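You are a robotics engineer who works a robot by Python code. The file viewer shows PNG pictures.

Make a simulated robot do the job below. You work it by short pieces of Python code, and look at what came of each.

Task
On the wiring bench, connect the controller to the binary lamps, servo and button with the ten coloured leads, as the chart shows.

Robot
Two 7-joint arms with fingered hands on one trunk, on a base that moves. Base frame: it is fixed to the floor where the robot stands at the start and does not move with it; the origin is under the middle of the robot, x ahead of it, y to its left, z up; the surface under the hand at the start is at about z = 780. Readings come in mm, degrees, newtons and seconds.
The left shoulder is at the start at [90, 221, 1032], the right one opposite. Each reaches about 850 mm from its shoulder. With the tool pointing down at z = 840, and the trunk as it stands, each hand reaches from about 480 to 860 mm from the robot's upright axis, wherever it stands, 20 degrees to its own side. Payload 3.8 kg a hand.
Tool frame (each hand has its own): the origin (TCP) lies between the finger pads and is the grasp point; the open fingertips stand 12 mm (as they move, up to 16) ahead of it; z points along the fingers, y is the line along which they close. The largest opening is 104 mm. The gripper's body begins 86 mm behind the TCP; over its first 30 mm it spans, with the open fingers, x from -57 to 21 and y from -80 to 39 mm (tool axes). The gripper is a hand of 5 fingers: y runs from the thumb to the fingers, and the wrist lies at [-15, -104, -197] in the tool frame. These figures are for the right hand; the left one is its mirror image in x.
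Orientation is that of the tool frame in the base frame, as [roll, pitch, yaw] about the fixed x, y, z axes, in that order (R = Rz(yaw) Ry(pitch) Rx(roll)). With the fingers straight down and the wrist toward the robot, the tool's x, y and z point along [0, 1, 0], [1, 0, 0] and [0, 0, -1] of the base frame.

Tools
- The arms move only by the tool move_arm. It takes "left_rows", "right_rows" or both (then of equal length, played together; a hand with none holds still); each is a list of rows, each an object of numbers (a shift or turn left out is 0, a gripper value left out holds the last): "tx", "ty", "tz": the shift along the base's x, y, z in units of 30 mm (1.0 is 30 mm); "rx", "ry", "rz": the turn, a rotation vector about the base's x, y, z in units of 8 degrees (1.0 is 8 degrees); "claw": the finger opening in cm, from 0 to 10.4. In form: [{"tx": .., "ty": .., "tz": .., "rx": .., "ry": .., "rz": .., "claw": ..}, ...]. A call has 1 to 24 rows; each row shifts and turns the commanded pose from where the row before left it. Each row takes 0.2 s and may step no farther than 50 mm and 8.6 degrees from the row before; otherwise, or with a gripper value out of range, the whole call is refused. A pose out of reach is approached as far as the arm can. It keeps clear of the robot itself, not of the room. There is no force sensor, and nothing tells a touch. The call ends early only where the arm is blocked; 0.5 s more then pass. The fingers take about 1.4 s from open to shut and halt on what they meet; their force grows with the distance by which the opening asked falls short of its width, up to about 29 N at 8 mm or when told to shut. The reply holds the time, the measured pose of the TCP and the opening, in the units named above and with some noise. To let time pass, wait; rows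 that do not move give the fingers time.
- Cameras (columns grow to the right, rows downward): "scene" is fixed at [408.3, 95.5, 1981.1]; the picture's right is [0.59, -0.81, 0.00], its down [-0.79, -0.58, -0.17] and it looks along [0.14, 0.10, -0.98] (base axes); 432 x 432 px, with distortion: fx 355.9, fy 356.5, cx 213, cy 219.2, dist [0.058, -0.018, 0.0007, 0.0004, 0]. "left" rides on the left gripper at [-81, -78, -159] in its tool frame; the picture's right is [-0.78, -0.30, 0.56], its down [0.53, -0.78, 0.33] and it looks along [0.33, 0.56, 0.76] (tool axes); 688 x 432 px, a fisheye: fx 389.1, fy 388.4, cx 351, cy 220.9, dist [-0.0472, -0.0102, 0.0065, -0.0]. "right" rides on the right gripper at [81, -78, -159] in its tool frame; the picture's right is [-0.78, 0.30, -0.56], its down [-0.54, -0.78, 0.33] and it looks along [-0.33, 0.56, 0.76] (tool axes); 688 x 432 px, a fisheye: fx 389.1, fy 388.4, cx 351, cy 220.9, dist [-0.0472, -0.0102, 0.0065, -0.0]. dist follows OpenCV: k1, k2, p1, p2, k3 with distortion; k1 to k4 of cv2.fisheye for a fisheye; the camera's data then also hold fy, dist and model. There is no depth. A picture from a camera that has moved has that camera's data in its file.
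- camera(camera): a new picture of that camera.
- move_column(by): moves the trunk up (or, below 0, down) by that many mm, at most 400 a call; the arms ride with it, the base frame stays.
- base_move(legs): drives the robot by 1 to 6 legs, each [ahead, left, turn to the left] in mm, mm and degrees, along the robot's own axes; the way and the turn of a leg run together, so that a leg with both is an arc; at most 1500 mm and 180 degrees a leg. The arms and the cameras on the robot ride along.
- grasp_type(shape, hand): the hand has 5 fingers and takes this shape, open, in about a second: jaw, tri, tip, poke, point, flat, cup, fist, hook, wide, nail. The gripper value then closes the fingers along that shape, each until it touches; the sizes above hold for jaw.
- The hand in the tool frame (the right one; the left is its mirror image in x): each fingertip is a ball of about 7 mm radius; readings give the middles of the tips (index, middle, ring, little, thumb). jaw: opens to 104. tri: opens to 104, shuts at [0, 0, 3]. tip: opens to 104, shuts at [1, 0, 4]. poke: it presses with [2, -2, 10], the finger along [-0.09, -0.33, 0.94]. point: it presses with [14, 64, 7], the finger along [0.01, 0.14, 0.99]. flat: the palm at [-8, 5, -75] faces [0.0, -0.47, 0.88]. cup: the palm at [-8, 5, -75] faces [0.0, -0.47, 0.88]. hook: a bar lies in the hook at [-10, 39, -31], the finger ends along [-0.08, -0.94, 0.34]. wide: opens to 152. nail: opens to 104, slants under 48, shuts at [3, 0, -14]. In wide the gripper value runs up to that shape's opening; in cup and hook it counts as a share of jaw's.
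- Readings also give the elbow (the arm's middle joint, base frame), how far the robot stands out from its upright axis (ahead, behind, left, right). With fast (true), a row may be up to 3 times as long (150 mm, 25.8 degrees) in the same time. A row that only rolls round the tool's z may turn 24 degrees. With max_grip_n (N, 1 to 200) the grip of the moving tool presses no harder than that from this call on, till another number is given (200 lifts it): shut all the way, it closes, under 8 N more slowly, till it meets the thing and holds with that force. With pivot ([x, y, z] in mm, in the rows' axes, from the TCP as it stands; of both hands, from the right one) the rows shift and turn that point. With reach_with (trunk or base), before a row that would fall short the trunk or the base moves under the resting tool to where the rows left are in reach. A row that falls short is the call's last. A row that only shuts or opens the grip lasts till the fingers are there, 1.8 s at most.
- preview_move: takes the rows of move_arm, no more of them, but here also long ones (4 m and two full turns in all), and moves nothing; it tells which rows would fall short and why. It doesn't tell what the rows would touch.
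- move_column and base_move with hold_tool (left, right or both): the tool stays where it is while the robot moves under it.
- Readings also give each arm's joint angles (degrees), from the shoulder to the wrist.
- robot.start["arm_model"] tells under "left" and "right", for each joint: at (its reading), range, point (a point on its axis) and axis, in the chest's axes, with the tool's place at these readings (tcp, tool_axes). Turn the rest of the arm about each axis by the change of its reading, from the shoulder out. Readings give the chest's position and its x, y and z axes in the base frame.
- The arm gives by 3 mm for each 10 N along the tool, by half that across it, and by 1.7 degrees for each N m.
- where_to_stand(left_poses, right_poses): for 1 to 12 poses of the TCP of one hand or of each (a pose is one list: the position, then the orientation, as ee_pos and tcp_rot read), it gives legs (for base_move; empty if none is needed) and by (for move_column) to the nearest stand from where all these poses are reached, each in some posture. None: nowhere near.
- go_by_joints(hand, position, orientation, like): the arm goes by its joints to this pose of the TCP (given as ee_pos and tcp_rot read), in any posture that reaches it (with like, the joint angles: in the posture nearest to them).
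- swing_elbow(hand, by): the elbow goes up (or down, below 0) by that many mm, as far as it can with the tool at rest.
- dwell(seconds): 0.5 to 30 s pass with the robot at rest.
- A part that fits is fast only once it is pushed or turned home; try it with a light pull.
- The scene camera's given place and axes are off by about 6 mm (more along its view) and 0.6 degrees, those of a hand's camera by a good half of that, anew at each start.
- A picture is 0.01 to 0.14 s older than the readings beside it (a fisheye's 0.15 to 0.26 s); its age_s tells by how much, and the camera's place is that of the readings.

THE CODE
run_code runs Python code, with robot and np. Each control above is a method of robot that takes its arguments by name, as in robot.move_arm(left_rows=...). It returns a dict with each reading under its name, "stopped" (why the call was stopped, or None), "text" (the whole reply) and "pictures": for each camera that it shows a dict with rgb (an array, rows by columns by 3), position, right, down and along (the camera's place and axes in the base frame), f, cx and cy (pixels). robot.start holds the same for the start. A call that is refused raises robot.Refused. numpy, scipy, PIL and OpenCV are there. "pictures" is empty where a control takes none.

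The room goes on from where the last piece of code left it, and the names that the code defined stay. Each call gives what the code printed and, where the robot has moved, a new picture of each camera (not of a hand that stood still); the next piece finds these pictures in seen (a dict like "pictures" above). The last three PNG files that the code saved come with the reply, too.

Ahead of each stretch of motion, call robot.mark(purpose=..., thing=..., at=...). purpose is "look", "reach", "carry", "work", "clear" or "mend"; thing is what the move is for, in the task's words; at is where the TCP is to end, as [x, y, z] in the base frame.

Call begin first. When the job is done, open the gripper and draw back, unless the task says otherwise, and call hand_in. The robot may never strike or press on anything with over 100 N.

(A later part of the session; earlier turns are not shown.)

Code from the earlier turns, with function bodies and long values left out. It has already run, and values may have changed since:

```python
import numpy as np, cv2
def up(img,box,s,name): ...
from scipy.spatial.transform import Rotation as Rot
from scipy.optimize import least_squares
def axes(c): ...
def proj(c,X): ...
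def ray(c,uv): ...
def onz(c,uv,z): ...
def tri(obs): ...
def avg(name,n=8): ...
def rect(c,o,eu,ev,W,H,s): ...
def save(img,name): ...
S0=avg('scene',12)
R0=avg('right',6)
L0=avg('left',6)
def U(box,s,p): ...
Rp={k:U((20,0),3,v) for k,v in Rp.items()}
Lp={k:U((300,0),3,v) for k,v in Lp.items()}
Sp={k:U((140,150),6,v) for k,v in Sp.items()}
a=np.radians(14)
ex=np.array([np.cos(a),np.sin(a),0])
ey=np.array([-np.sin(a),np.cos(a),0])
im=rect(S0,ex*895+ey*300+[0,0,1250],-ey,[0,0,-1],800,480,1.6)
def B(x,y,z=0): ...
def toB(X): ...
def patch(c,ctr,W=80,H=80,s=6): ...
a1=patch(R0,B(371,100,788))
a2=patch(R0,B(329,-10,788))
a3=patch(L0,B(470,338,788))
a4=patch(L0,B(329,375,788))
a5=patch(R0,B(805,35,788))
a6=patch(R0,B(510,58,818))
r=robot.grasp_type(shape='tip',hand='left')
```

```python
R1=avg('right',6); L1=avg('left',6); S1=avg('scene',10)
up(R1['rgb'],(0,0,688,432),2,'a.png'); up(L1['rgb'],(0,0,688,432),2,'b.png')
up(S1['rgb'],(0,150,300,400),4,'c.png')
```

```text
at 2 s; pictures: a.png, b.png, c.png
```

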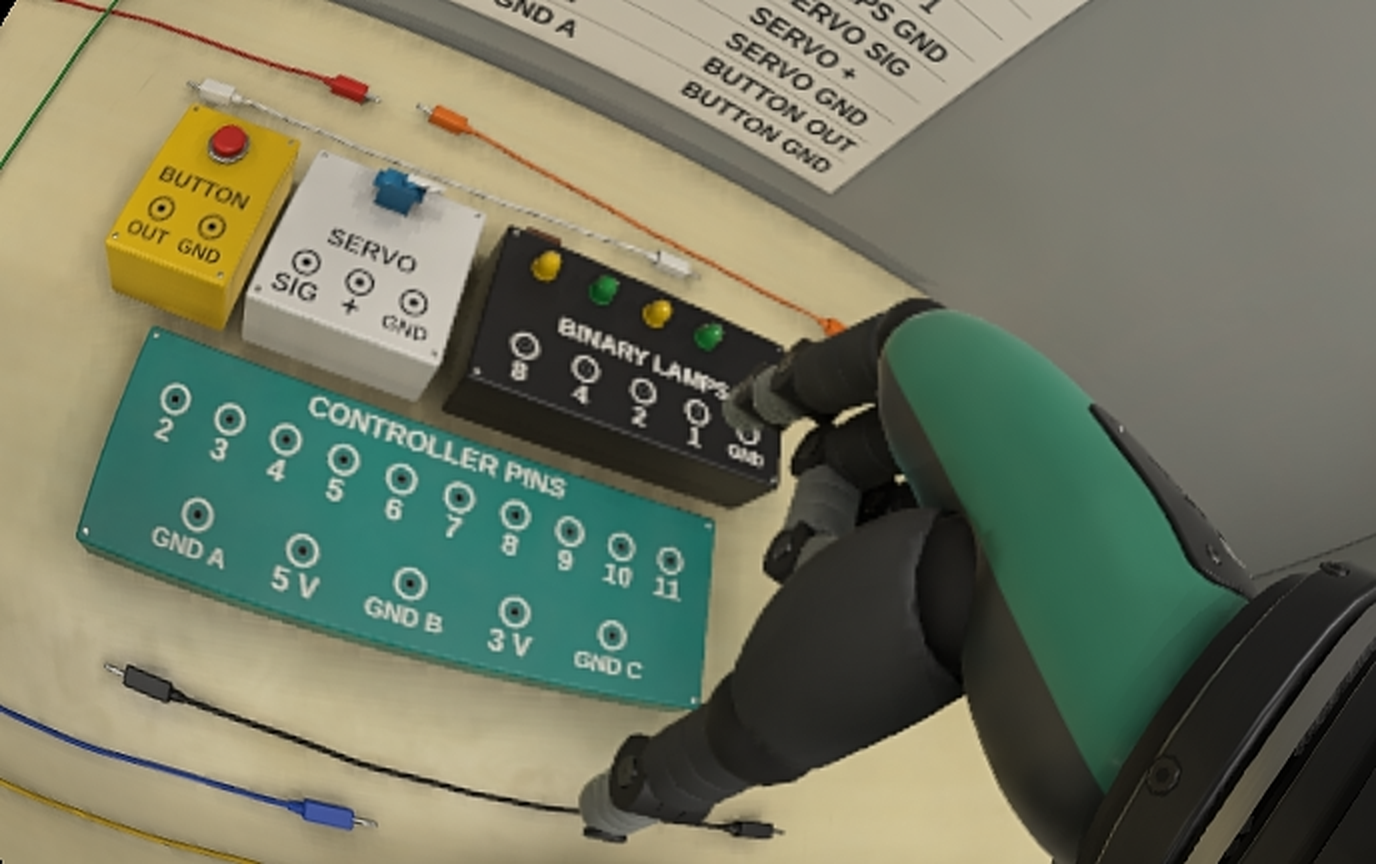

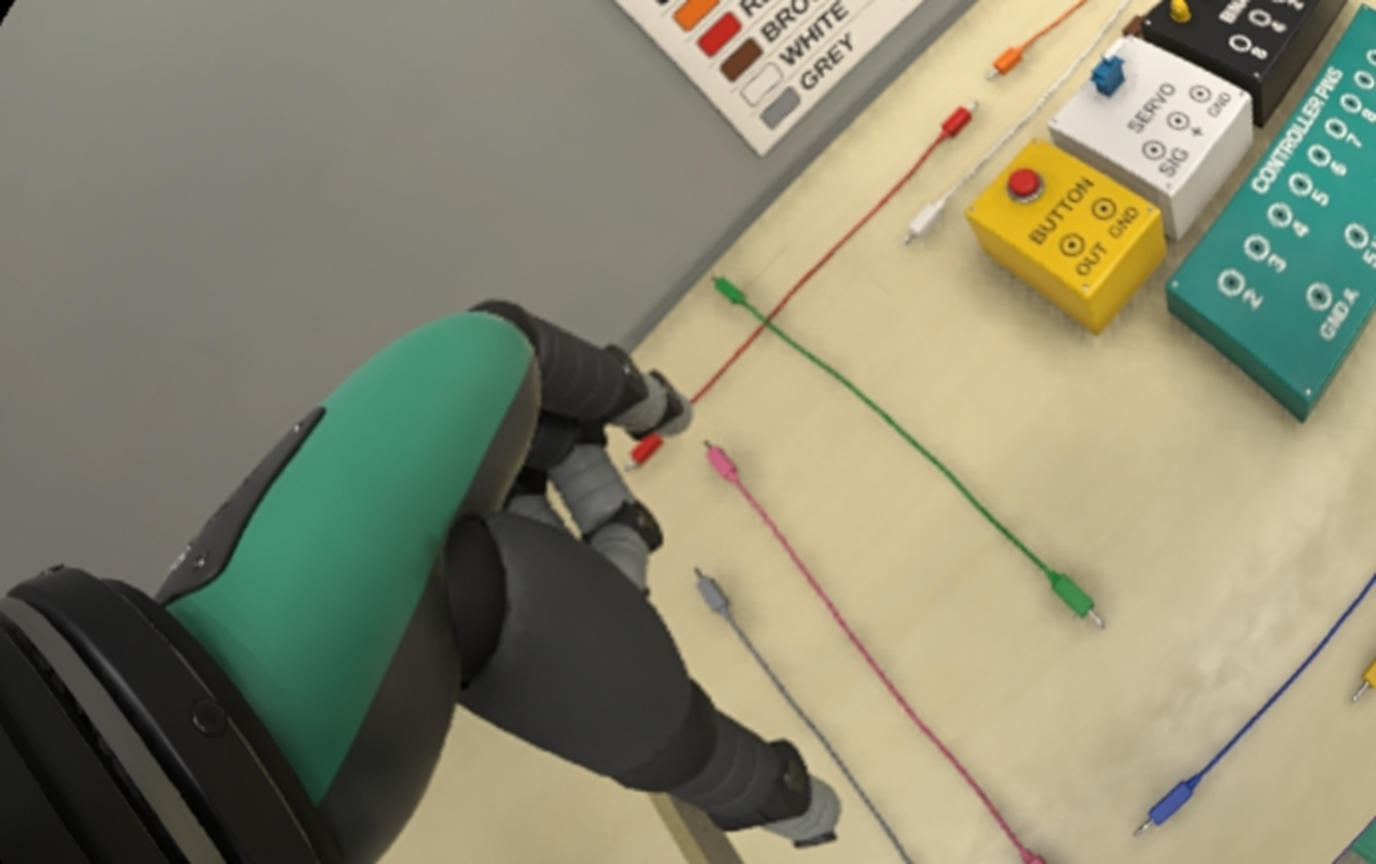

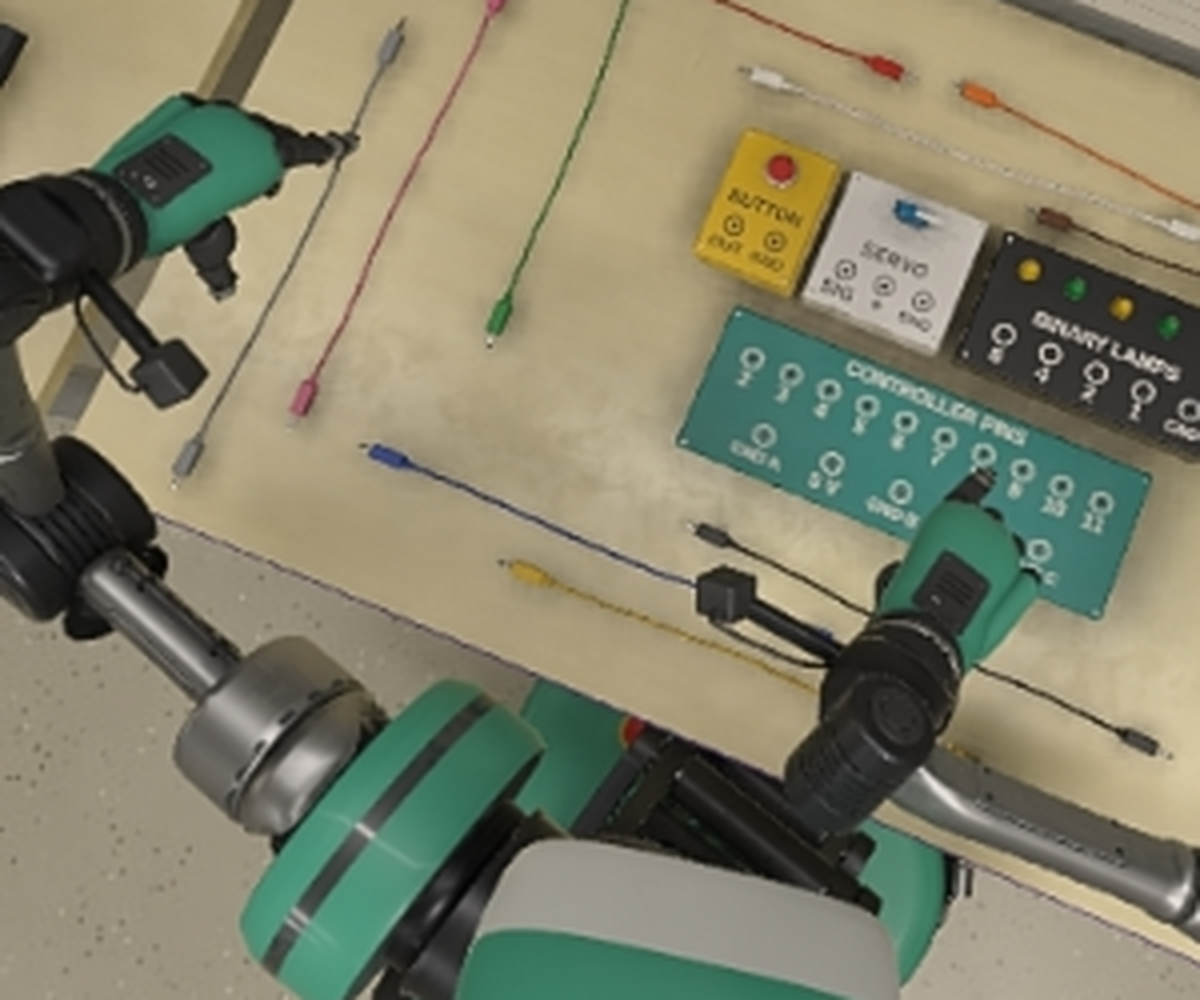

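```python
AM=robot.start['arm_model']
def rotm(ax,a):
    x,y,z=ax; c=np.cos(a); s=np.sin(a); C=1-c
    return np.array([[c+x*x*C,x*y*C-z*s,x*z*C+y*s],[y*x*C+z*s,c+y*y*C,y*z*C-x*s],[z*x*C-y*s,z*y*C+x*s,c+z*z*C]])
AMn={h:dict(at=np.array(m['at']),rng=np.array(m['range']),pt=np.array(m['point']),ax=np.array(m['axis'])/np.linalg.norm(m['axis'],axis=1)[:,None],tcp=np.array(m['tcp']),R=Rot.from_matrix(np.array(m['tool_axes']).T).as_matrix()) for h,m in AM.items()}
def fk(h,q):
    m=AMn[h]; R=np.eye(3); t=np.zeros(3); pts=[];axs=[]
    for i in range(7):
        pts.append(R@m['pt'][i]+t); axs.append(R@m['ax'][i])
        Ri=rotm(m['ax'][i],np.radians(q[i]-m['at'][i])); t=R@(m['pt'][i]-Ri@m['pt'][i])+t; R=R@Ri
    return R@m['tcp']+t,R@m['R'],np.array(pts),np.array(axs)
def rpy2R(a): return Rot.from_euler('xyz',a,degrees=True).as_matrix()
def R2rpy(R): return Rot.from_matrix(R).as_euler('xyz',degrees=True)
Cp=np.array(r['chest position']); CR=np.array(r['chest axes']).T
for h in('left','right'):
    p,R,pts,axs=fk(h,r[h+'_joint angles']); print(h,(CR@p+Cp).round(1),R2rpy(CR@R).round(1)); print(((pts@CR.T)+Cp).round(0)); print(((pts-p)@R).round(0)[4:], (axs@R).round(2)[6])
    p,R,pts,axs=fk(h,np.zeros(7)); print(pts.round(0),axs.round(2),p.round(0),R.round(2))
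ps=[]
for i in range(6):
    rr=robot.camera(camera='right'); c=rr['pictures']['right']; print(c['position'],c['along'],rr.get('right_ee_pos'),rr.get('right_tcp_rot'),rr.get('right_fingertips',[None])[0],rr.get('clock'))
print(rr.keys())
try:
    import mujoco; print('mujoco')
except Exception as e: print(e)
```

```text
left [ 353.   493.1 1096.7] [180.   0.  90.]
[[  90.  153. 1033.]
 [  90.  223. 1033.]
 [  87.  308. 1016.]
 [  94.  514. 1003.]
 [ 146.  532. 1097.]
 [ 248.  508. 1294.]
 [ 281.  508. 1250.]]
[[  39. -207.   -1.]
 [  15. -104. -197.]
 [  15.  -71. -153.]] [-0.  -0.6 -0.8]
[[  40.  152.    0.]
 [  40.  221.    0.]
 [  40.  221.  -87.]
 [  69.  221. -292.]
 [  40.  221. -397.]
 [  40.  221. -620.]
 [  40.  221. -675.]] [[ 0. -1. -0.]
 [ 1.  0.  0.]
 [-0. -0.  1.]
 [ 0. -1. -0.]
 [-0. -0.  1.]
 [ 0. -1. -0.]
 [-0. -0.  1.]] [   5.  206. -840.] [[-0.   0.8 -0.6]
 [ 1.   0.   0. ]
 [ 0.  -0.6 -0.8]]
right [ 428.8   38.6 1050.4] [-179.9    0.    90. ]
[[  90. -151. 1033.]
 [  90. -220. 1033.]
 [ 172. -244. 1054.]
 [ 365. -276. 1118.]
 [ 371. -179. 1167.]
 [ 325.   24. 1248.]
 [ 358.   24. 1204.]]
[[-218.  -58. -117.]
 [ -15. -104. -197.]
 [ -15.  -71. -153.]] [0.  0.6 0.8]
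[[  40. -152.    0.]
 [  40. -221.    0.]
 [  40. -221.  -87.]
 [  69. -221. -292.]
 [  40. -221. -397.]
 [  40. -221. -620.]
 [  40. -221. -675.]] [[ 0. -1. -0.]
 [-1.  0. -0.]
 [ 0.  0. -1.]
 [-0. -1. -0.]
 [ 0.  0. -1.]
 [-0. -1. -0.]
 [ 0.  0. -1.]] [   5. -206. -840.] [[ 0.   0.8 -0.6]
 [ 1.   0.   0. ]
 [ 0.  -0.6 -0.8]]
[ 349.9  119.3 1209.3] [ 0.5563 -0.3354 -0.7604] None None None None
[ 349.9  119.3 1209.3] [ 0.5563 -0.3354 -0.7604] None None None None
[ 349.9  119.3 1209.3] [ 0.5563 -0.3354 -0.7604] None None None None
[ 349.9  119.3 1209.3] [ 0.5563 -0.3354 -0.7604] None None None None
[ 349.9  119.3 1209.3] [ 0.5563 -0.3354 -0.7604] None None None None
[ 349.9  119.3 1209.3] [ 0.5563 -0.3354 -0.7604] None None None None
dict_keys(['stopped', 'text', 'taken', 'pictures'])
mujoco
at 2 s; pictures: none, as the robot has not moved
```

```python
def pose(r,h): return np.array(r[h+'_ee_pos'],float),rpy2R(r[h+'_tcp_rot'])
MOUNT={}
for h,c in(('right',R1),('left',L1)):
    p,R=pose(r,h); A=Rot.from_matrix(axes(c).T).as_matrix()
    MOUNT[h]=(R.T@(c['position']-p),R.T@A); print(h,MOUNT[h][0].round(2),MOUNT[h][1].T.round(4))
def toolray(h,c,uv):
    p,R=pose(r,h); return R.T@(c['position']-p),R.T@ray(c,np.array(uv,float))
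def onx(h,c,uv,x):
    o,d=toolray(h,c,uv); return o+d*(x-o[0])/d[0]
for n,uv,x in[('itip',(742,410),1),('iDIP',(775,385),3),('iPIP',(805,362),5),('iMCP',(915,330),9),('mPIP',(815,450),-10),('mDIP',(785,555),-10),('ttip',(603,808),0.5),('tIP',(640,775),0),('tMCP',(740,725),0),('tCMC',(950,590),3)]:
    print(n,onx('right',R1,np.array(uv)/2,x).round(0))
for n,uv,x in[('itip',(672,415),-1),('mPIP',(575,450),9),('mDIP',(635,530),9),('ttip',(818,812),0)]:
    print(n,onx('left',L1,np.array(uv)/2,x).round(0))
up(R1['rgb'],(340,130,520,330),6,'a.png'); up(L1['rgb'],(220,130,400,330),6,'b.png')
im=patch(R1,B(510,-20,817.5),W=120,H=60,s=10); im2=patch(R1,B(603,35,839),W=120,H=60,s=10); save(np.vstack([im,im2]),'c.png')
```

```text
right [  81.7   -79.28 -158.96] [[-0.7755  0.2943 -0.5586]
 [-0.5349 -0.7762  0.3336]
 [-0.3354  0.5575  0.7594]]
left [ -80.96  -77.86 -159.54] [[-0.7759 -0.2994  0.5553]
 [ 0.5364 -0.7765  0.3308]
 [ 0.3322  0.5545  0.763 ]]
itip [ 1. 59.  5.]
iDIP [  3.  58. -14.]
iPIP [  5.  56. -29.]
iMCP [  9.  36. -75.]
mPIP [-10.  40. -22.]
mDIP [-10.   8. -21.]
ttip [  0. -61.   4.]
tIP [  0. -52.  -7.]
tMCP [  0. -41. -38.]
tCMC [  3. -23. -88.]
itip [-1. 60. 10.]
mPIP [  9.  37. -29.]
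mDIP [  9.  18. -13.]
ttip [  0. -62.  11.]
at 2 s; pictures: a.png, b.png, c.png
```

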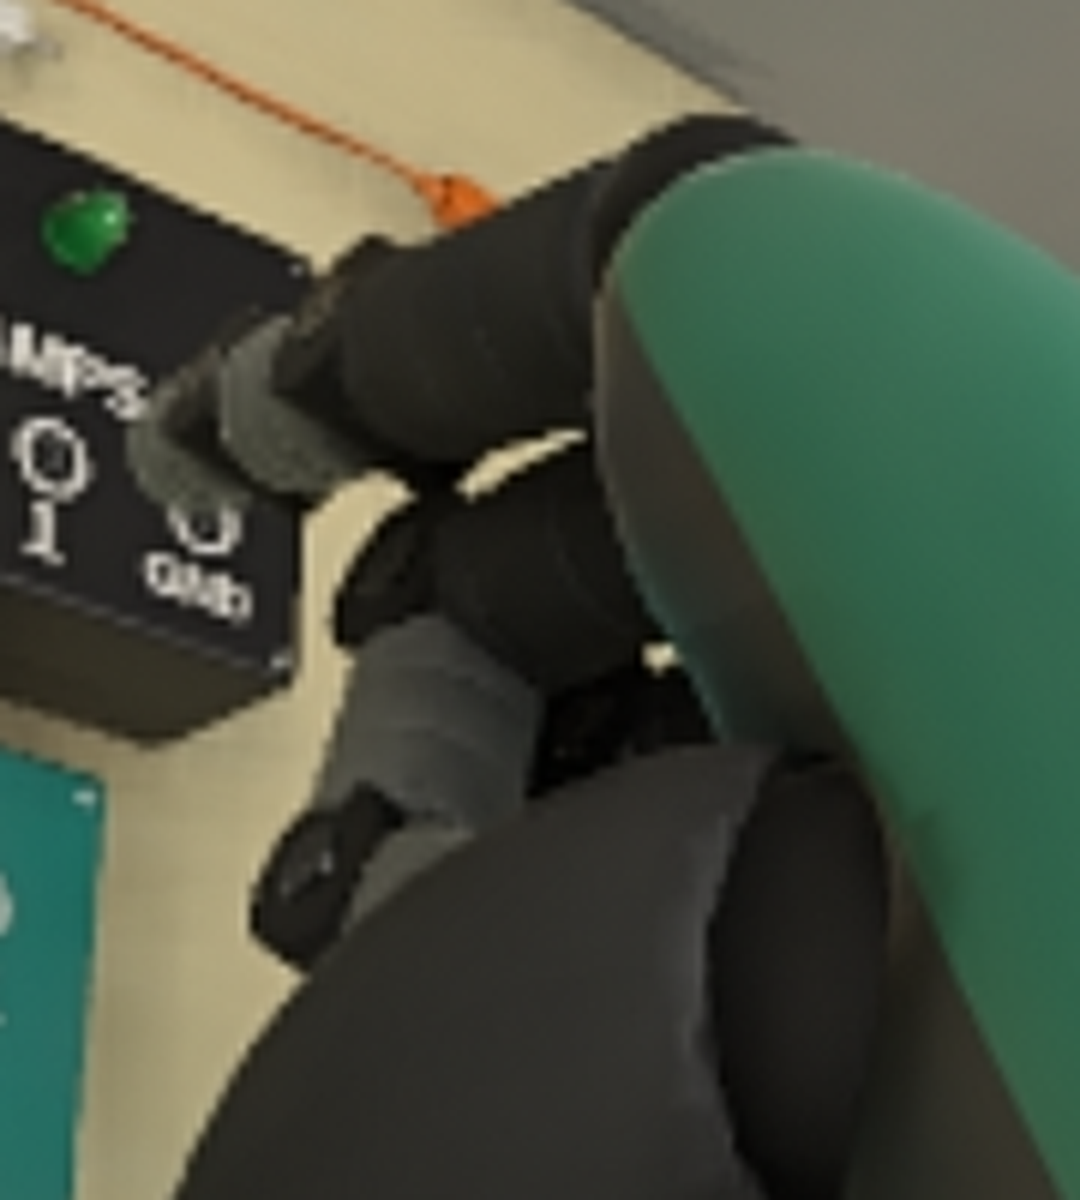

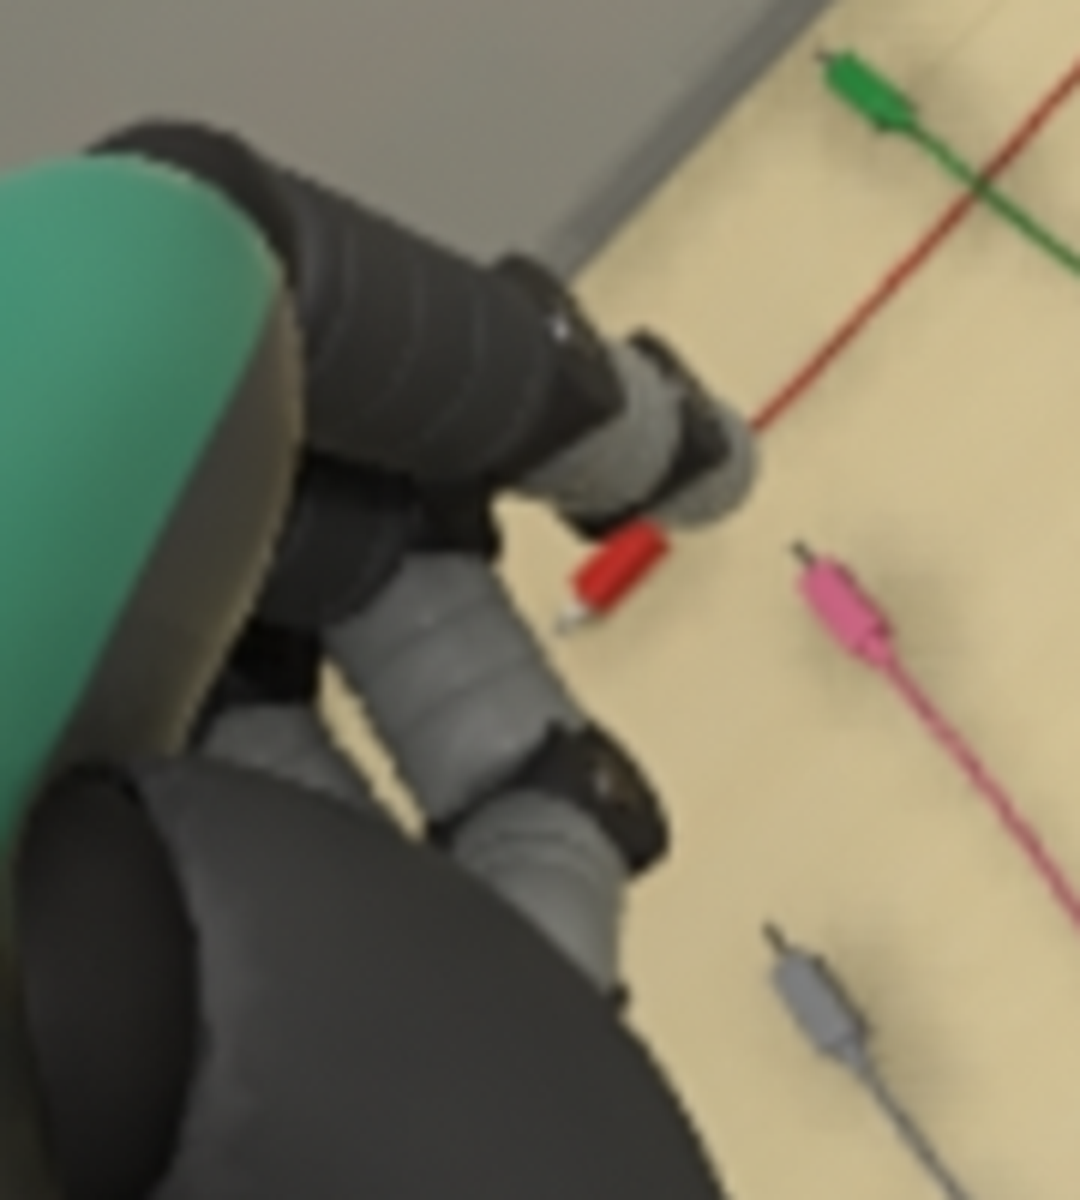

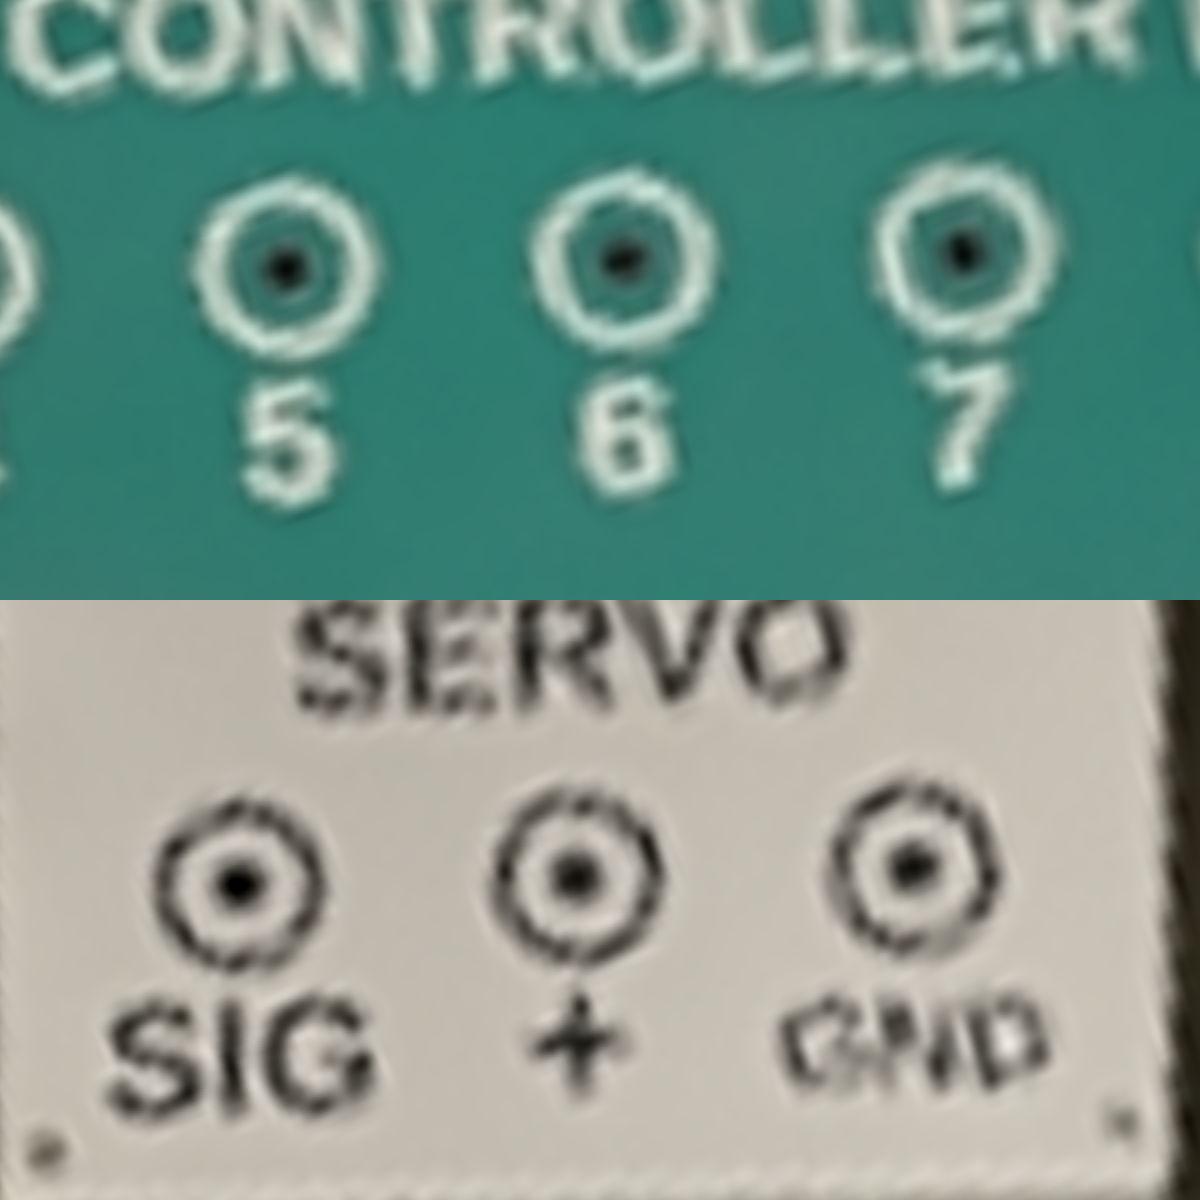

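```python
from scipy import ndimage as ndi
NAMES=[str(i) for i in range(2,12)]+['GA','5V','GB','3V','GC','bOUT','bGND','sSIG','s+','sGND','L8','L4','L2','L1','LG']
def layout(v):
    a=np.radians(v[0]); e1=np.array([np.cos(a),np.sin(a),0]); e2=np.array([-np.sin(a),np.cos(a),0]); out={}
    def row(ns,x,y,p,z):
        for i,n in enumerate(ns): out[n]=e1*x+e2*(y-p*(i-(len(ns)-1)/2))+[0,0,z]
    row(NAMES[:10],v[1],v[2],v[3],v[4]); row(NAMES[10:15],v[5],v[6],v[7],v[4])
    row(NAMES[15:17],v[8],v[9],v[10],v[11]); row(NAMES[17:20],v[8],v[12],v[13],v[11]); row(NAMES[20:],v[8],v[14],v[15],v[11])
    return out
LAY=np.array([14.5,510,-42,33.6,817,457,-42,59,602,147,35.5,839,33,33.6,-148,39.])
CAL={k:np.zeros(6) for k in('scene','right','left')}
def cc(c,name,cal=None):
    d=CAL[name] if cal is None else cal
    A=Rot.from_matrix(axes(c).T).as_matrix(); o=dict(c); o['position']=c['position']+A@d[:3]
    A2=A@Rot.from_rotvec(np.radians(d[3:])).as_matrix(); o['right'],o['down'],o['along']=A2.T; return o
def ring(c,X,dark,search=7.,s=5):
    W=2*(12+search); im=patch(c,X,W,W,s).astype(np.float32); g=im[...,0]*.6+im[...,1]*.4
    n=int(11.5*s); yy,xx=np.mgrid[-n:n+1,-n:n+1]/s; rr=np.hypot(xx,yy)
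    T=np.exp(-((rr-8.2)/1.5)**2).astype(np.float32); M=((rr>4.5)&(rr<11.3)).astype(np.float32)
    if dark: T=1-T
    sc=cv2.matchTemplate(g,T,cv2.TM_CCOEFF_NORMED,mask=M); sc=np.nan_to_num(sc,nan=-1,posinf=-1,neginf=-1)
    j,i=np.unravel_index(sc.argmax(),sc.shape)
    if not(0<i<sc.shape[1]-1 and 0<j<sc.shape[0]-1): return None,0
    f=lambda a,b,c_:0.5*(a-c_)/(a-2*b+c_)
    u=i+f(*sc[j,i-1:i+2])+n; v=j+f(*sc[j-1:j+2,i])+n
    Y=np.asarray(X)+ex*(W/2-v/s)+ey*(W/2-u/s)
    return proj(c,Y),sc[j,i]
OBS=[] # (camname,cam,{name:uv})
def detect(c,name,search=5.,thr=0.6,names=NAMES,SK=None):
    SK=SK or layout(LAY); k=cc(c,name); out={}
    for n in names:
        uv=proj(k,SK[n]); h,w=c['rgb'].shape[:2]
        if not(12<uv[0]<w-12 and 12<uv[1]<h-12): continue
        if (SK[n]-k['position'])@k['along']<0: continue
        p,sc=ring(k,SK[n],n[0] in'bs',search)
        if p is not None and sc>thr: out[n]=p
    return out
def strip(c): return {k:v for k,v in c.items() if k!='rgb'}
def bundle(verbose=True):
    global LAY,SK
    def res(x):
        S=layout(x[:16]); cal={'scene':x[16:22],'right':x[22:28],'left':x[28:34]}; o=[]
        for i,(nm,c,d) in enumerate(OBS):
            e=x[34+6*i:40+6*i]
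            k=cc(c,nm,cal[nm]+(e if nm!='scene' else 0)); ns=list(d)
            o.append(((proj(k,np.array([S[n] for n in ns]))-np.array([d[n] for n in ns]))/0.15).ravel())
            o.append(e/np.array([.15,.15,.15,.03,.03,.03]))
        o.append(cal['scene']/[5,5,10,.5,.5,.5])
        for h in('right','left'): o.append(cal[h]/[2.5,2.5,4,.3,.3,.3])
        return np.concatenate(o)
    x0=np.r_[LAY,CAL['scene'],CAL['right'],CAL['left'],np.zeros(6*len(OBS))]
    s=least_squares(res,x0,loss='soft_l1',f_scale=1.5,x_scale='jac'); x=s.x
    LAY=x[:16].copy(); CAL['scene'],CAL['right'],CAL['left']=x[16:22].copy(),x[22:28].copy(),x[28:34].copy(); SK=layout(LAY)
    if verbose:
        sd=np.sqrt(np.diag(np.linalg.inv(s.jac.T@s.jac)))
        print('LAY',LAY.round(2),'\n sd',sd[:16].round(2)); 
        for i,k in enumerate(('scene','right','left')): print(k,CAL[k].round(2),sd[16+6*i:22+6*i].round(2))
        for i,(nm,c,d) in enumerate(OBS):
            e=x[34+6*i:40+6*i]; k=cc(c,nm,CAL[nm]+(e if nm!='scene' else 0)); er=np.array([proj(k,SK[n])-d[n] for n in d]); print(i,nm,len(d),'rms',np.sqrt((er**2).mean()).round(2),'max',np.abs(er).max().round(2),e.round(2))
np.set_printoptions(suppress=True,linewidth=160)
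OBS=[('scene',strip(S0),Sp),('right',strip(R0),Rp),('left',strip(L0),Lp)]
bundle(False)
OBS=[(n,strip(c),detect(c,n,thr=.55)) for n,c in(('scene',S1),('right',R1),('left',L1))]
bundle()
```

```text
LAY [  14.7   512.1   -45.1    33.75  817.71  458.32  -45.14   59.62  605.61  143.53   35.68  837.37   29.35   33.8  -154.44   39.69] 
 sd [0.26 3.24 3.57 0.34 5.51 2.95 3.56 0.61 3.83 2.74 0.41 5.39 3.13 0.36 4.4  0.42]
scene [ 0.32  2.18  5.2  -0.25  0.29 -0.81] [4.35 4.65 7.1  0.25 0.24 0.26]
right [ 0.7   0.16  0.67 -0.37 -0.2   0.51] [2.15 2.1  3.04 0.27 0.14 0.23]
left [-1.02  0.4   0.53 -0.02 -0.02 -0.31] [2.22 2.19 2.75 0.22 0.2  0.21]
0 scene 22 rms 0.07 max 0.17 [-0. -0. -0. -0. -0.  0.]
1 right 24 rms 0.05 max 0.11 [ 0.  0.  0. -0. -0.  0.]
2 left 14 rms 0.05 max 0.11 [-0.  0.  0. -0. -0. -0.]
at 2 s; pictures: none, as the robot has not moved
```

```python
a=np.radians(14.7); ex=np.array([np.cos(a),np.sin(a),0]); ey=np.array([-np.sin(a),np.cos(a),0]); BY=14.7
ZT=780.
def topview(c,name='a.png',x1=950,y1=700,W=1400,H=800,s=1.0,z=786,grid=100):
    im=rect(cc(c,'scene') if c['model']!='fisheye' else c,B(x1,y1,z),-ey,-ex,W,H,s).copy()
    for y in range(int(np.ceil((y1-W)/grid))*grid,y1+1,grid):
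        u=int((y1-y)*s); cv2.line(im,(u,0),(u,8),(255,0,0),1); cv2.putText(im,str(y),(u-12,22),0,0.4,(255,0,0),1)
    for x in range(int(np.ceil((x1-H)/grid))*grid,x1+1,grid):
        v=int((x1-x)*s); cv2.line(im,(0,v),(8,v),(255,0,0),1); cv2.putText(im,str(x),(10,v+4),0,0.4,(255,0,0),1)
    if name: save(im,name)
    return im
topview(S1)
def dirv(a): a=np.radians(a); return ex*np.cos(a)+ey*np.sin(a)
Zv=np.array([0,0,1.])
TH=36.
def Rpick(h,Pang,th=None):
    t=np.radians(TH if th is None else th); P=dirv(Pang); x=np.cos(t)*P+np.sin(t)*Zv; z=np.sin(t)*P-np.cos(t)*Zv
    if h=='left': x=-x
    return np.array([x,np.cross(z,x),z]).T
def Rins(h,psi,th=None):
    t=np.radians(TH if th is None else th); q=dirv(psi); x=np.sin(t)*q-np.cos(t)*Zv; z=-np.cos(t)*q-np.sin(t)*Zv
    if h=='left': x=-x
    return np.array([x,np.cross(z,x),z]).T
FK0={h:fk(h,np.zeros(7)) for h in AMn}
def Ry_(a): return Rot.from_rotvec(np.outer(a,[0,1,0])).as_matrix()
def iks(h,p,R,n=72):
    "all swivel solutions, chest frame -> q(n,7), elbow"
    s=1 if h=='left' else -1; p0,R0_,pts,_=FK0[h]; S=pts[1]; E0=pts[3]-S; W0=pts[5]-pts[3]
    Rw=R@R0_.T; W=p+Rw@(pts[5]-p0); d=W-S; L=np.linalg.norm(d); l1=np.linalg.norm(E0); l2=np.linalg.norm(W0)
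    cs=(L*L-l1*l1-l2*l2)/(2*l1*l2)
    if abs(cs)>=1: return None,None
    q4=np.arccos(cs)+np.arctan2(E0[0],-E0[2])-np.arctan2(W0[0],-W0[2])
    R4=rotm([0,-1,0],q4); w=E0+R4@W0
    Ra=Rot.align_vectors([d],[w])[0].as_matrix()
    Rs=Rot.from_rotvec(np.outer(np.linspace(0,2*np.pi,n,endpoint=False),d/L)).as_matrix()@Ra
    e=Rot.from_matrix(Rs).as_euler('YXZ'); out=[];els=[]
    Rr=np.transpose(Rs@R4,(0,2,1))@Rw; w_=Rot.from_matrix(Rr).as_euler('ZYZ')
    wrap=lambda a:(a+np.pi)%(2*np.pi)-np.pi
    for e_ in(e,np.c_[e[:,0]+np.pi,np.pi-e[:,1],e[:,2]+np.pi]):
      for ww in(w_,np.c_[w_[:,0]+np.pi,-w_[:,1],w_[:,2]+np.pi]):
        out.append(wrap(np.c_[-e_[:,0],s*e_[:,1],s*e_[:,2],np.full(n,q4),s*ww[:,0],-ww[:,1],s*ww[:,2]])); els.append(S+Rs@E0)
    return np.degrees(np.vstack(out)),np.vstack(els)
def chest(bx,by,hd,dz=0):
    Rz=rotm([0,0,1],np.radians(hd+BY)); return B(bx,by,0)+Rz@np.array([51,0,1043.7+dz]),Rz@rotm([0,1,0],np.radians(16.4))
def margin(h,p,R,base,sign=None,full=False):
    cp,cr=chest(*base); q,el=iks(h,cr.T@(p-cp),cr.T@R)
    if q is None: return (-99,None,None) if full else -99
    rg=AMn[h]['rng']; m=np.minimum(q-rg[:,0],rg[:,1]-q).min(1); elw=el@cr.T+cp
    s=1 if h=='left' else -1
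    m=np.where((elw[:,2]>880)&((s*el[:,1]>215)|(el[:,0]>230)),m,-98)
    if sign is not None: m=np.where(q[:,5]*sign>0,m,-97)
    i=m.argmax()
    return (m[i],q[i],elw[i]) if full else m[i]
for h in('left','right'):
    p,R=pose(r,h); m,q,el=margin(h,p,R,(0,0,-BY),full=True); print(h,m,q.round(0),el.round(0)); pp,RR,_,_=fk(h,q); print((CR@pp+Cp).round(0),R2rpy(CR@RR).round(0))
import warnings; warnings.filterwarnings('ignore')
for sg in(1,-1):
  print('right hand, q6 sign',sg,'; rows: lateral offset of the target from the robot, at 550 / 700 ahead')
  for xa in(500,700):
    for ya in(-400,-200,0,200,400):
        print(xa,ya,'pick',[int(margin('right',B(xa,ya,788),Rpick('right',P),(0,0,0),sg)) for P in range(-90,270,45)],'ins',[int(margin('right',B(xa,ya,845),Rins('right',P),(0,0,0),sg)) for P in (90,112,135,157,180,225,270)])
```

```text
left 27.19328989281871 [ 88. 117. -33. 107. 112. -88.   2.] [ -15.  489. 1094.]
[ 354.  493. 1094.] [180.   0.  90.]
right 22.936737975879254 [147.  22. -88. 111.  94. -92.  89.] [ 302. -305. 1217.]
[ 430.   39. 1050.] [-180.    0.   90.]
right hand, q6 sign 1 ; rows: lateral offset of the target from the robot, at 550 / 700 ahead
500 -400 pick [6, 13, 11, 16, 33, 34, 1, 1] ins [13, 3, 5, 15, 30, 28, -14]
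500 -200 pick [7, 13, 15, 2, 18, 25, 25, 6] ins [13, 8, -1, -2, 6, 36, 14]
500 0 pick [-99, 3, 16, 17, 17, 15, 38, -99] ins [9, 17, 20, 10, 8, 29, 32]
500 200 pick [-99, -99, -16, 13, 23, 19, -99, -99] ins [-99, -13, 3, 14, 11, 43, 22]
500 400 pick [-99, -99, -99, -99, -7, -99, -99, -99] ins [-99, -99, -99, -99, -11, 1, -99]
700 -400 pick [-99, 20, 26, 39, 33, -99, -99, -99] ins [22, 17, 20, 55, 67, -99, -99]
700 -200 pick [-99, -99, 27, 24, 18, -99, -99, -99] ins [27, 22, 13, 24, 51, 34, -99]
700 0 pick [-99, -99, 15, 29, 53, -99, -99, -99] ins [-99, 19, 24, 15, 38, 46, -99]
700 200 pick [-99, -99, -99, 0, 18, -99, -99, -99] ins [-99, -99, -99, 7, 21, -99, -99]
700 400 pick [-99, -99, -99, -99, -99, -99, -99, -99] ins [-99, -99, -99, -99, -99, -99, -99]
right hand, q6 sign -1 ; rows: lateral offset of the target from the robot, at 550 / 700 ahead
500 -400 pick [6, 13, 11, 16, 43, 28, 1, 1] ins [13, 5, 5, 15, 30, 15, -14]
500 -200 pick [7, 13, 10, 2, 18, 47, 21, 6] ins [13, 8, -1, -2, 6, 36, 4]
500 0 pick [-99, 3, 15, 17, 17, 43, 32, -99] ins [9, 17, 20, 10, 8, 29, 20]
500 200 pick [-99, -99, -16, 13, 35, 36, -99, -99] ins [-99, -13, 3, 17, 31, 43, 21]
500 400 pick [-99, -99, -99, -99, -7, -99, -99, -99] ins [-99, -99, -99, -99, -11, 1, -99]
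700 -400 pick [-99, 17, 32, 58, 40, -99, -99, -99] ins [38, 50, 47, 55, 50, -99, -99]
700 -200 pick [-99, -99, 17, 47, 68, -99, -99, -99] ins [27, 37, 42, 41, 51, 22, -99]
700 0 pick [-99, -99, 14, 40, 53, -99, -99, -99] ins [-99, 20, 37, 49, 53, 37, -99]
700 200 pick [-99, -99, -99, 0, 18, -99, -99, -99] ins [-99, -99, -99, 9, 21, -99, -99]
700 400 pick [-99, -99, -99, -99, -99, -99, -99, -99] ins [-99, -99, -99, -99, -99, -99, -99]
at 2 s; pictures: a.png
```

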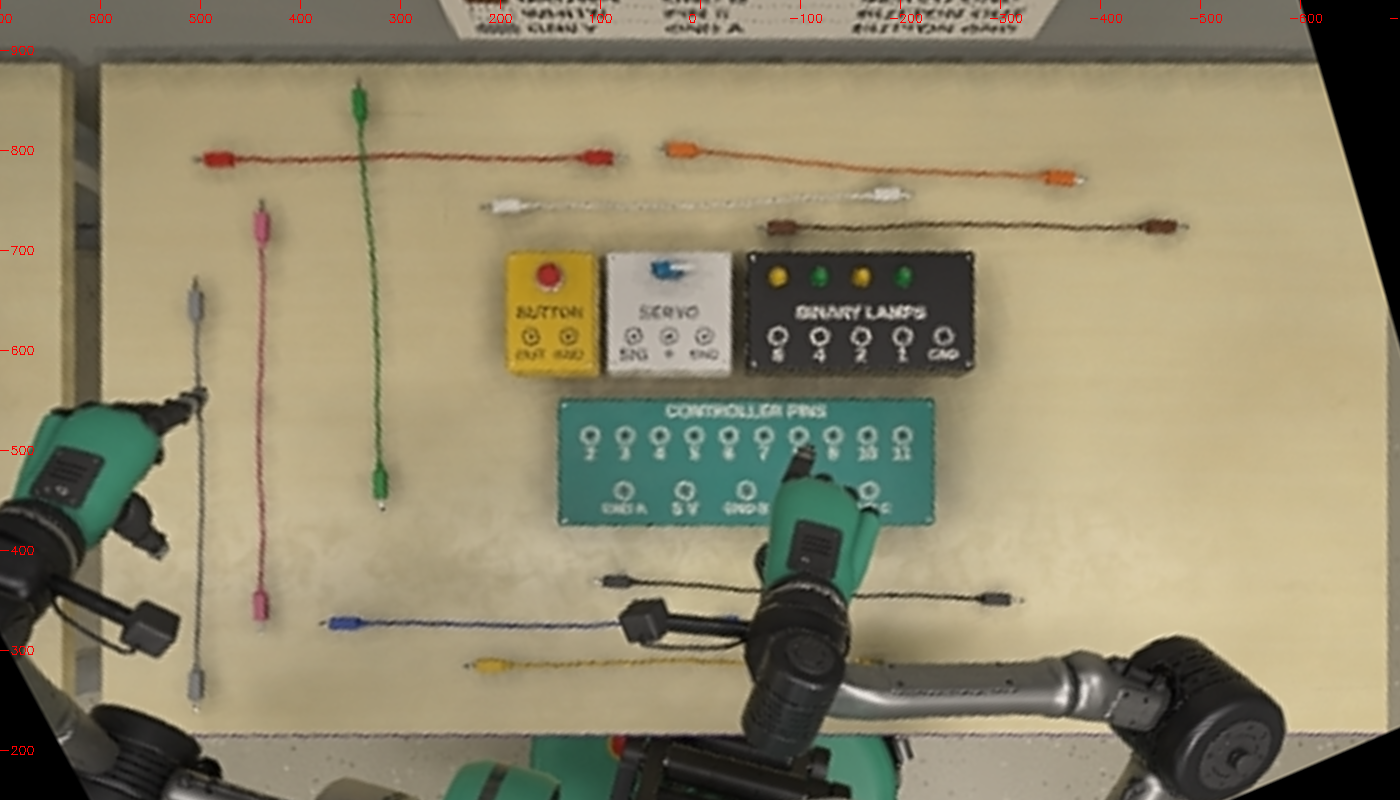

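```python
for x0 in(-120,-170,-220):
  for y0 in (0,100):
    b=(x0,y0,0)
    print(b,[int(margin('right',B(*p,788),Rpick('right',P),b,-1)) for p,P in(((369,84),90),((285,212),90),((351,-297),180),((351,-297),215),((300,-150),180))],[int(margin('right',SK[n]+[0,0,14],Rins('right',135),b,-1)) for n in('LG','L2','L8','11','GC','5')])
robot.mark(purpose='reach',thing='black lead (stand square to the bench)',at=[242,101,1050])
r=robot.base_move(legs=[[-168.6,-21.5,14.5]]); print(r['text'])
```

```text
(-120, 0, 0) [22, 28, 18, 8, 30] [47, 50, 47, 26, 16, 37]
(-120, 100, 0) [14, 12, 8, 4, 25] [49, 47, 49, 26, 14, 33]
(-170, 0, 0) [32, 33, 11, 0, 28] [62, 53, 41, 38, 27, 37]
(-170, 100, 0) [24, 20, -99, -99, 21] [64, 62, 56, 37, 24, 44]
(-220, 0, 0) [43, 33, -99, -99, 23] [54, 44, 31, 51, 38, 32]
(-220, 100, 0) [36, 29, -99, -99, 15] [59, 56, 47, 50, 36, 50]
clock: 3.7
left_ee_pos: [53.9, 522.3, 1096.1]
left_tcp_rot: [180.0, 0.0, 104.6]
left_opening: 104.1
left_shape: tip
left_fingertips: [[-0.2, 58.1, 1.9], [8.7, -4.4, -46.6], [25.0, -6.9, -54.8], [35.6, -8.7, -61.0], [0.0, -59.9, 2.0]]
left_joint angles: [6.3, 78.9, 71.8, 106.7, 89.5, -115.2, 6.9]
left_elbow: [-203.6, 476.8, 1004.0]
right_ee_pos: [240.8, 101.0, 1050.9]
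right_tcp_rot: [179.8, 0.0, 104.6]
right_opening: 103.7
right_shape: tip
right_fingertips: [[0.3, 57.9, 1.4], [-9.5, -4.4, -46.5], [-25.5, -7.1, -54.9], [-36.1, -7.8, -62.0], [0.6, -60.1, 2.1]]
right_joint angles: [121.1, 16.3, -64.5, 111.1, -104.7, 114.4, -93.3]
right_elbow: [261.5, -218.9, 1115.5]
trunk travel left (down, up): [-125.0, 331.0]
robot x, y, heading: [-165.2, -41.1, 14.6]
stands out: [495.0, 341.0, 568.0, 341.0]
chest position: [-114.5, -29.2, 1043.2]
chest axes: [[0.9289, 0.2411, -0.281], [-0.2513, 0.9679, -0.0003], [0.2719, 0.0709, 0.9597]]
at 4 s; pictures: scene, right, left
```

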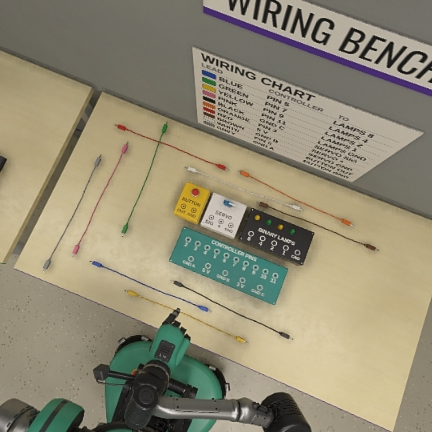

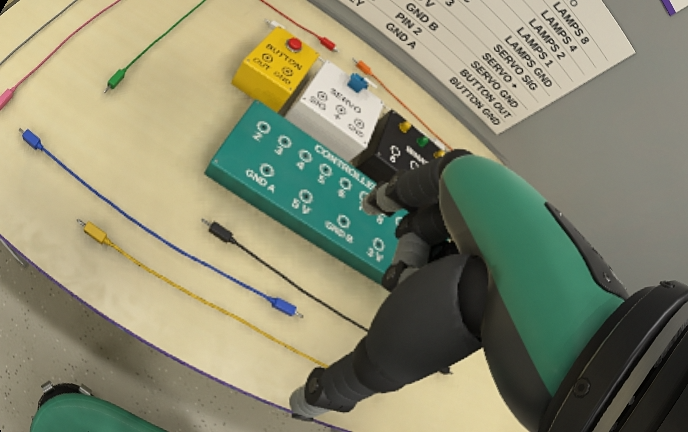

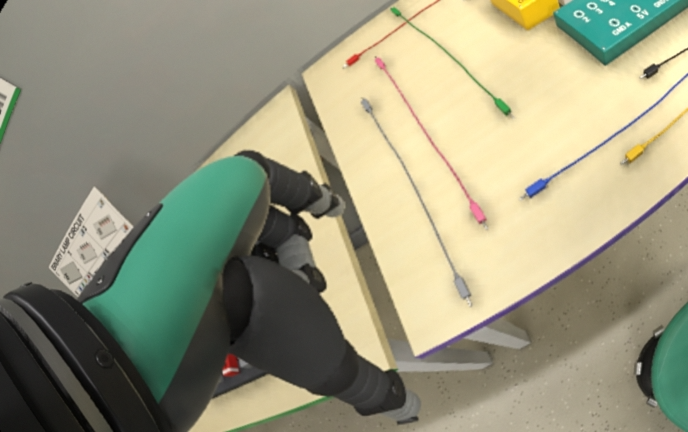

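```python
R2=avg('right',5); L2=avg('left',5); S2=avg('scene',10)
for h,c in(('right',R2),('left',L2)):
    p,R=pose(r,h); A=Rot.from_matrix(axes(c).T).as_matrix()
    print(h,(R.T@(c['position']-p)).round(2),(R.T@A).T.round(4)[2])
OBS[0]=('scene',strip(S2),detect(S2,'scene',thr=.55))
OBS.append(('right',strip(R2),detect(R2,'right',search=7,thr=.6)))
bundle()
im=rect(cc(R2,'right'),B(888,280,1200),-ey,-Zv,650,380,1.8); save(im,'a.png')
topview(S2,'b.png')
pp=B(369,84,786)+Zv*70
def prev(h,poses,start=None):
    p,R=pose(r,h) if start is None else start; rows=[]
    for p2,R2_ in poses:
        d=(p2-p)/30; w=np.degrees(Rot.from_matrix(R2_@R.T).as_rotvec())/8
        rows.append(dict(tx=d[0],ty=d[1],tz=d[2],rx=w[0],ry=w[1],rz=w[2])); p,R=p2,R2_
    rows=[{k:float(v) for k,v in x.items()} for x in rows]
    o=robot.preview_move(**{h+'_rows':rows}); print(o['text']); return o
o=prev('right',[(pp,Rpick('right',90)),(pp-Zv*68,Rpick('right',90)),(pp+Zv*50,Rpick('right',90)),(SK['LG']+Zv*70,Rins('right',135)),(SK['LG']+Zv*14,Rins('right',135))]); print(o.keys())
```

```text
right [  80.53  -76.53 -159.07] [-0.3349  0.5539  0.7623]
left [ -80.45  -79.13 -158.  ] [0.3331 0.5566 0.7611]
LAY [  14.87  512.52  -48.51   33.98  813.6   458.42  -48.68   60.08  606.69  141.45   35.97  833.08   26.49   34.04 -158.54   39.97] 
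 sd [0.15 2.17 1.6  0.09 3.09 2.07 1.59 0.17 2.31 1.9  0.22 3.13 1.71 0.14 1.53 0.14]
scene [ 1.25  1.56  1.92 -0.29  0.29 -0.99] [4.41 4.56 3.17 0.24 0.23 0.15]
right [ 2.22 -0.45  2.74 -0.55 -0.4   0.23] [2.05 1.74 2.53 0.12 0.09 0.14]
left [-0.78  1.07  1.31 -0.21  0.07 -0.41] [2.09 2.14 2.88 0.19 0.15 0.13]
0 scene 23 rms 0.07 max 0.18 [-0. -0.  0.  0.  0.  0.]
1 right 24 rms 0.05 max 0.12 [ 0.05 -0.   -0.04  0.    0.01 -0.  ]
2 left 14 rms 0.05 max 0.13 [-0.  0.  0. -0.  0. -0.]
3 right 12 rms 0.12 max 0.21 [-0.04  0.    0.05 -0.01 -0.01  0.  ]
every row is in reach
right fingertips at the last pose, as now bent (base frame): [[680.0, -25.0, 845.0], [619.0, -61.0, 882.0], [620.0, -65.0, 899.0], [620.0, -67.0, 912.0], [620.0, -127.0, 846.0]]
dict_keys(['stopped', 'text', 'every row is in reach', 'right fingertips at the last pose, as now bent (base frame)', 'pictures'])
at 4 s; pictures: scene, a.png, b.png
```

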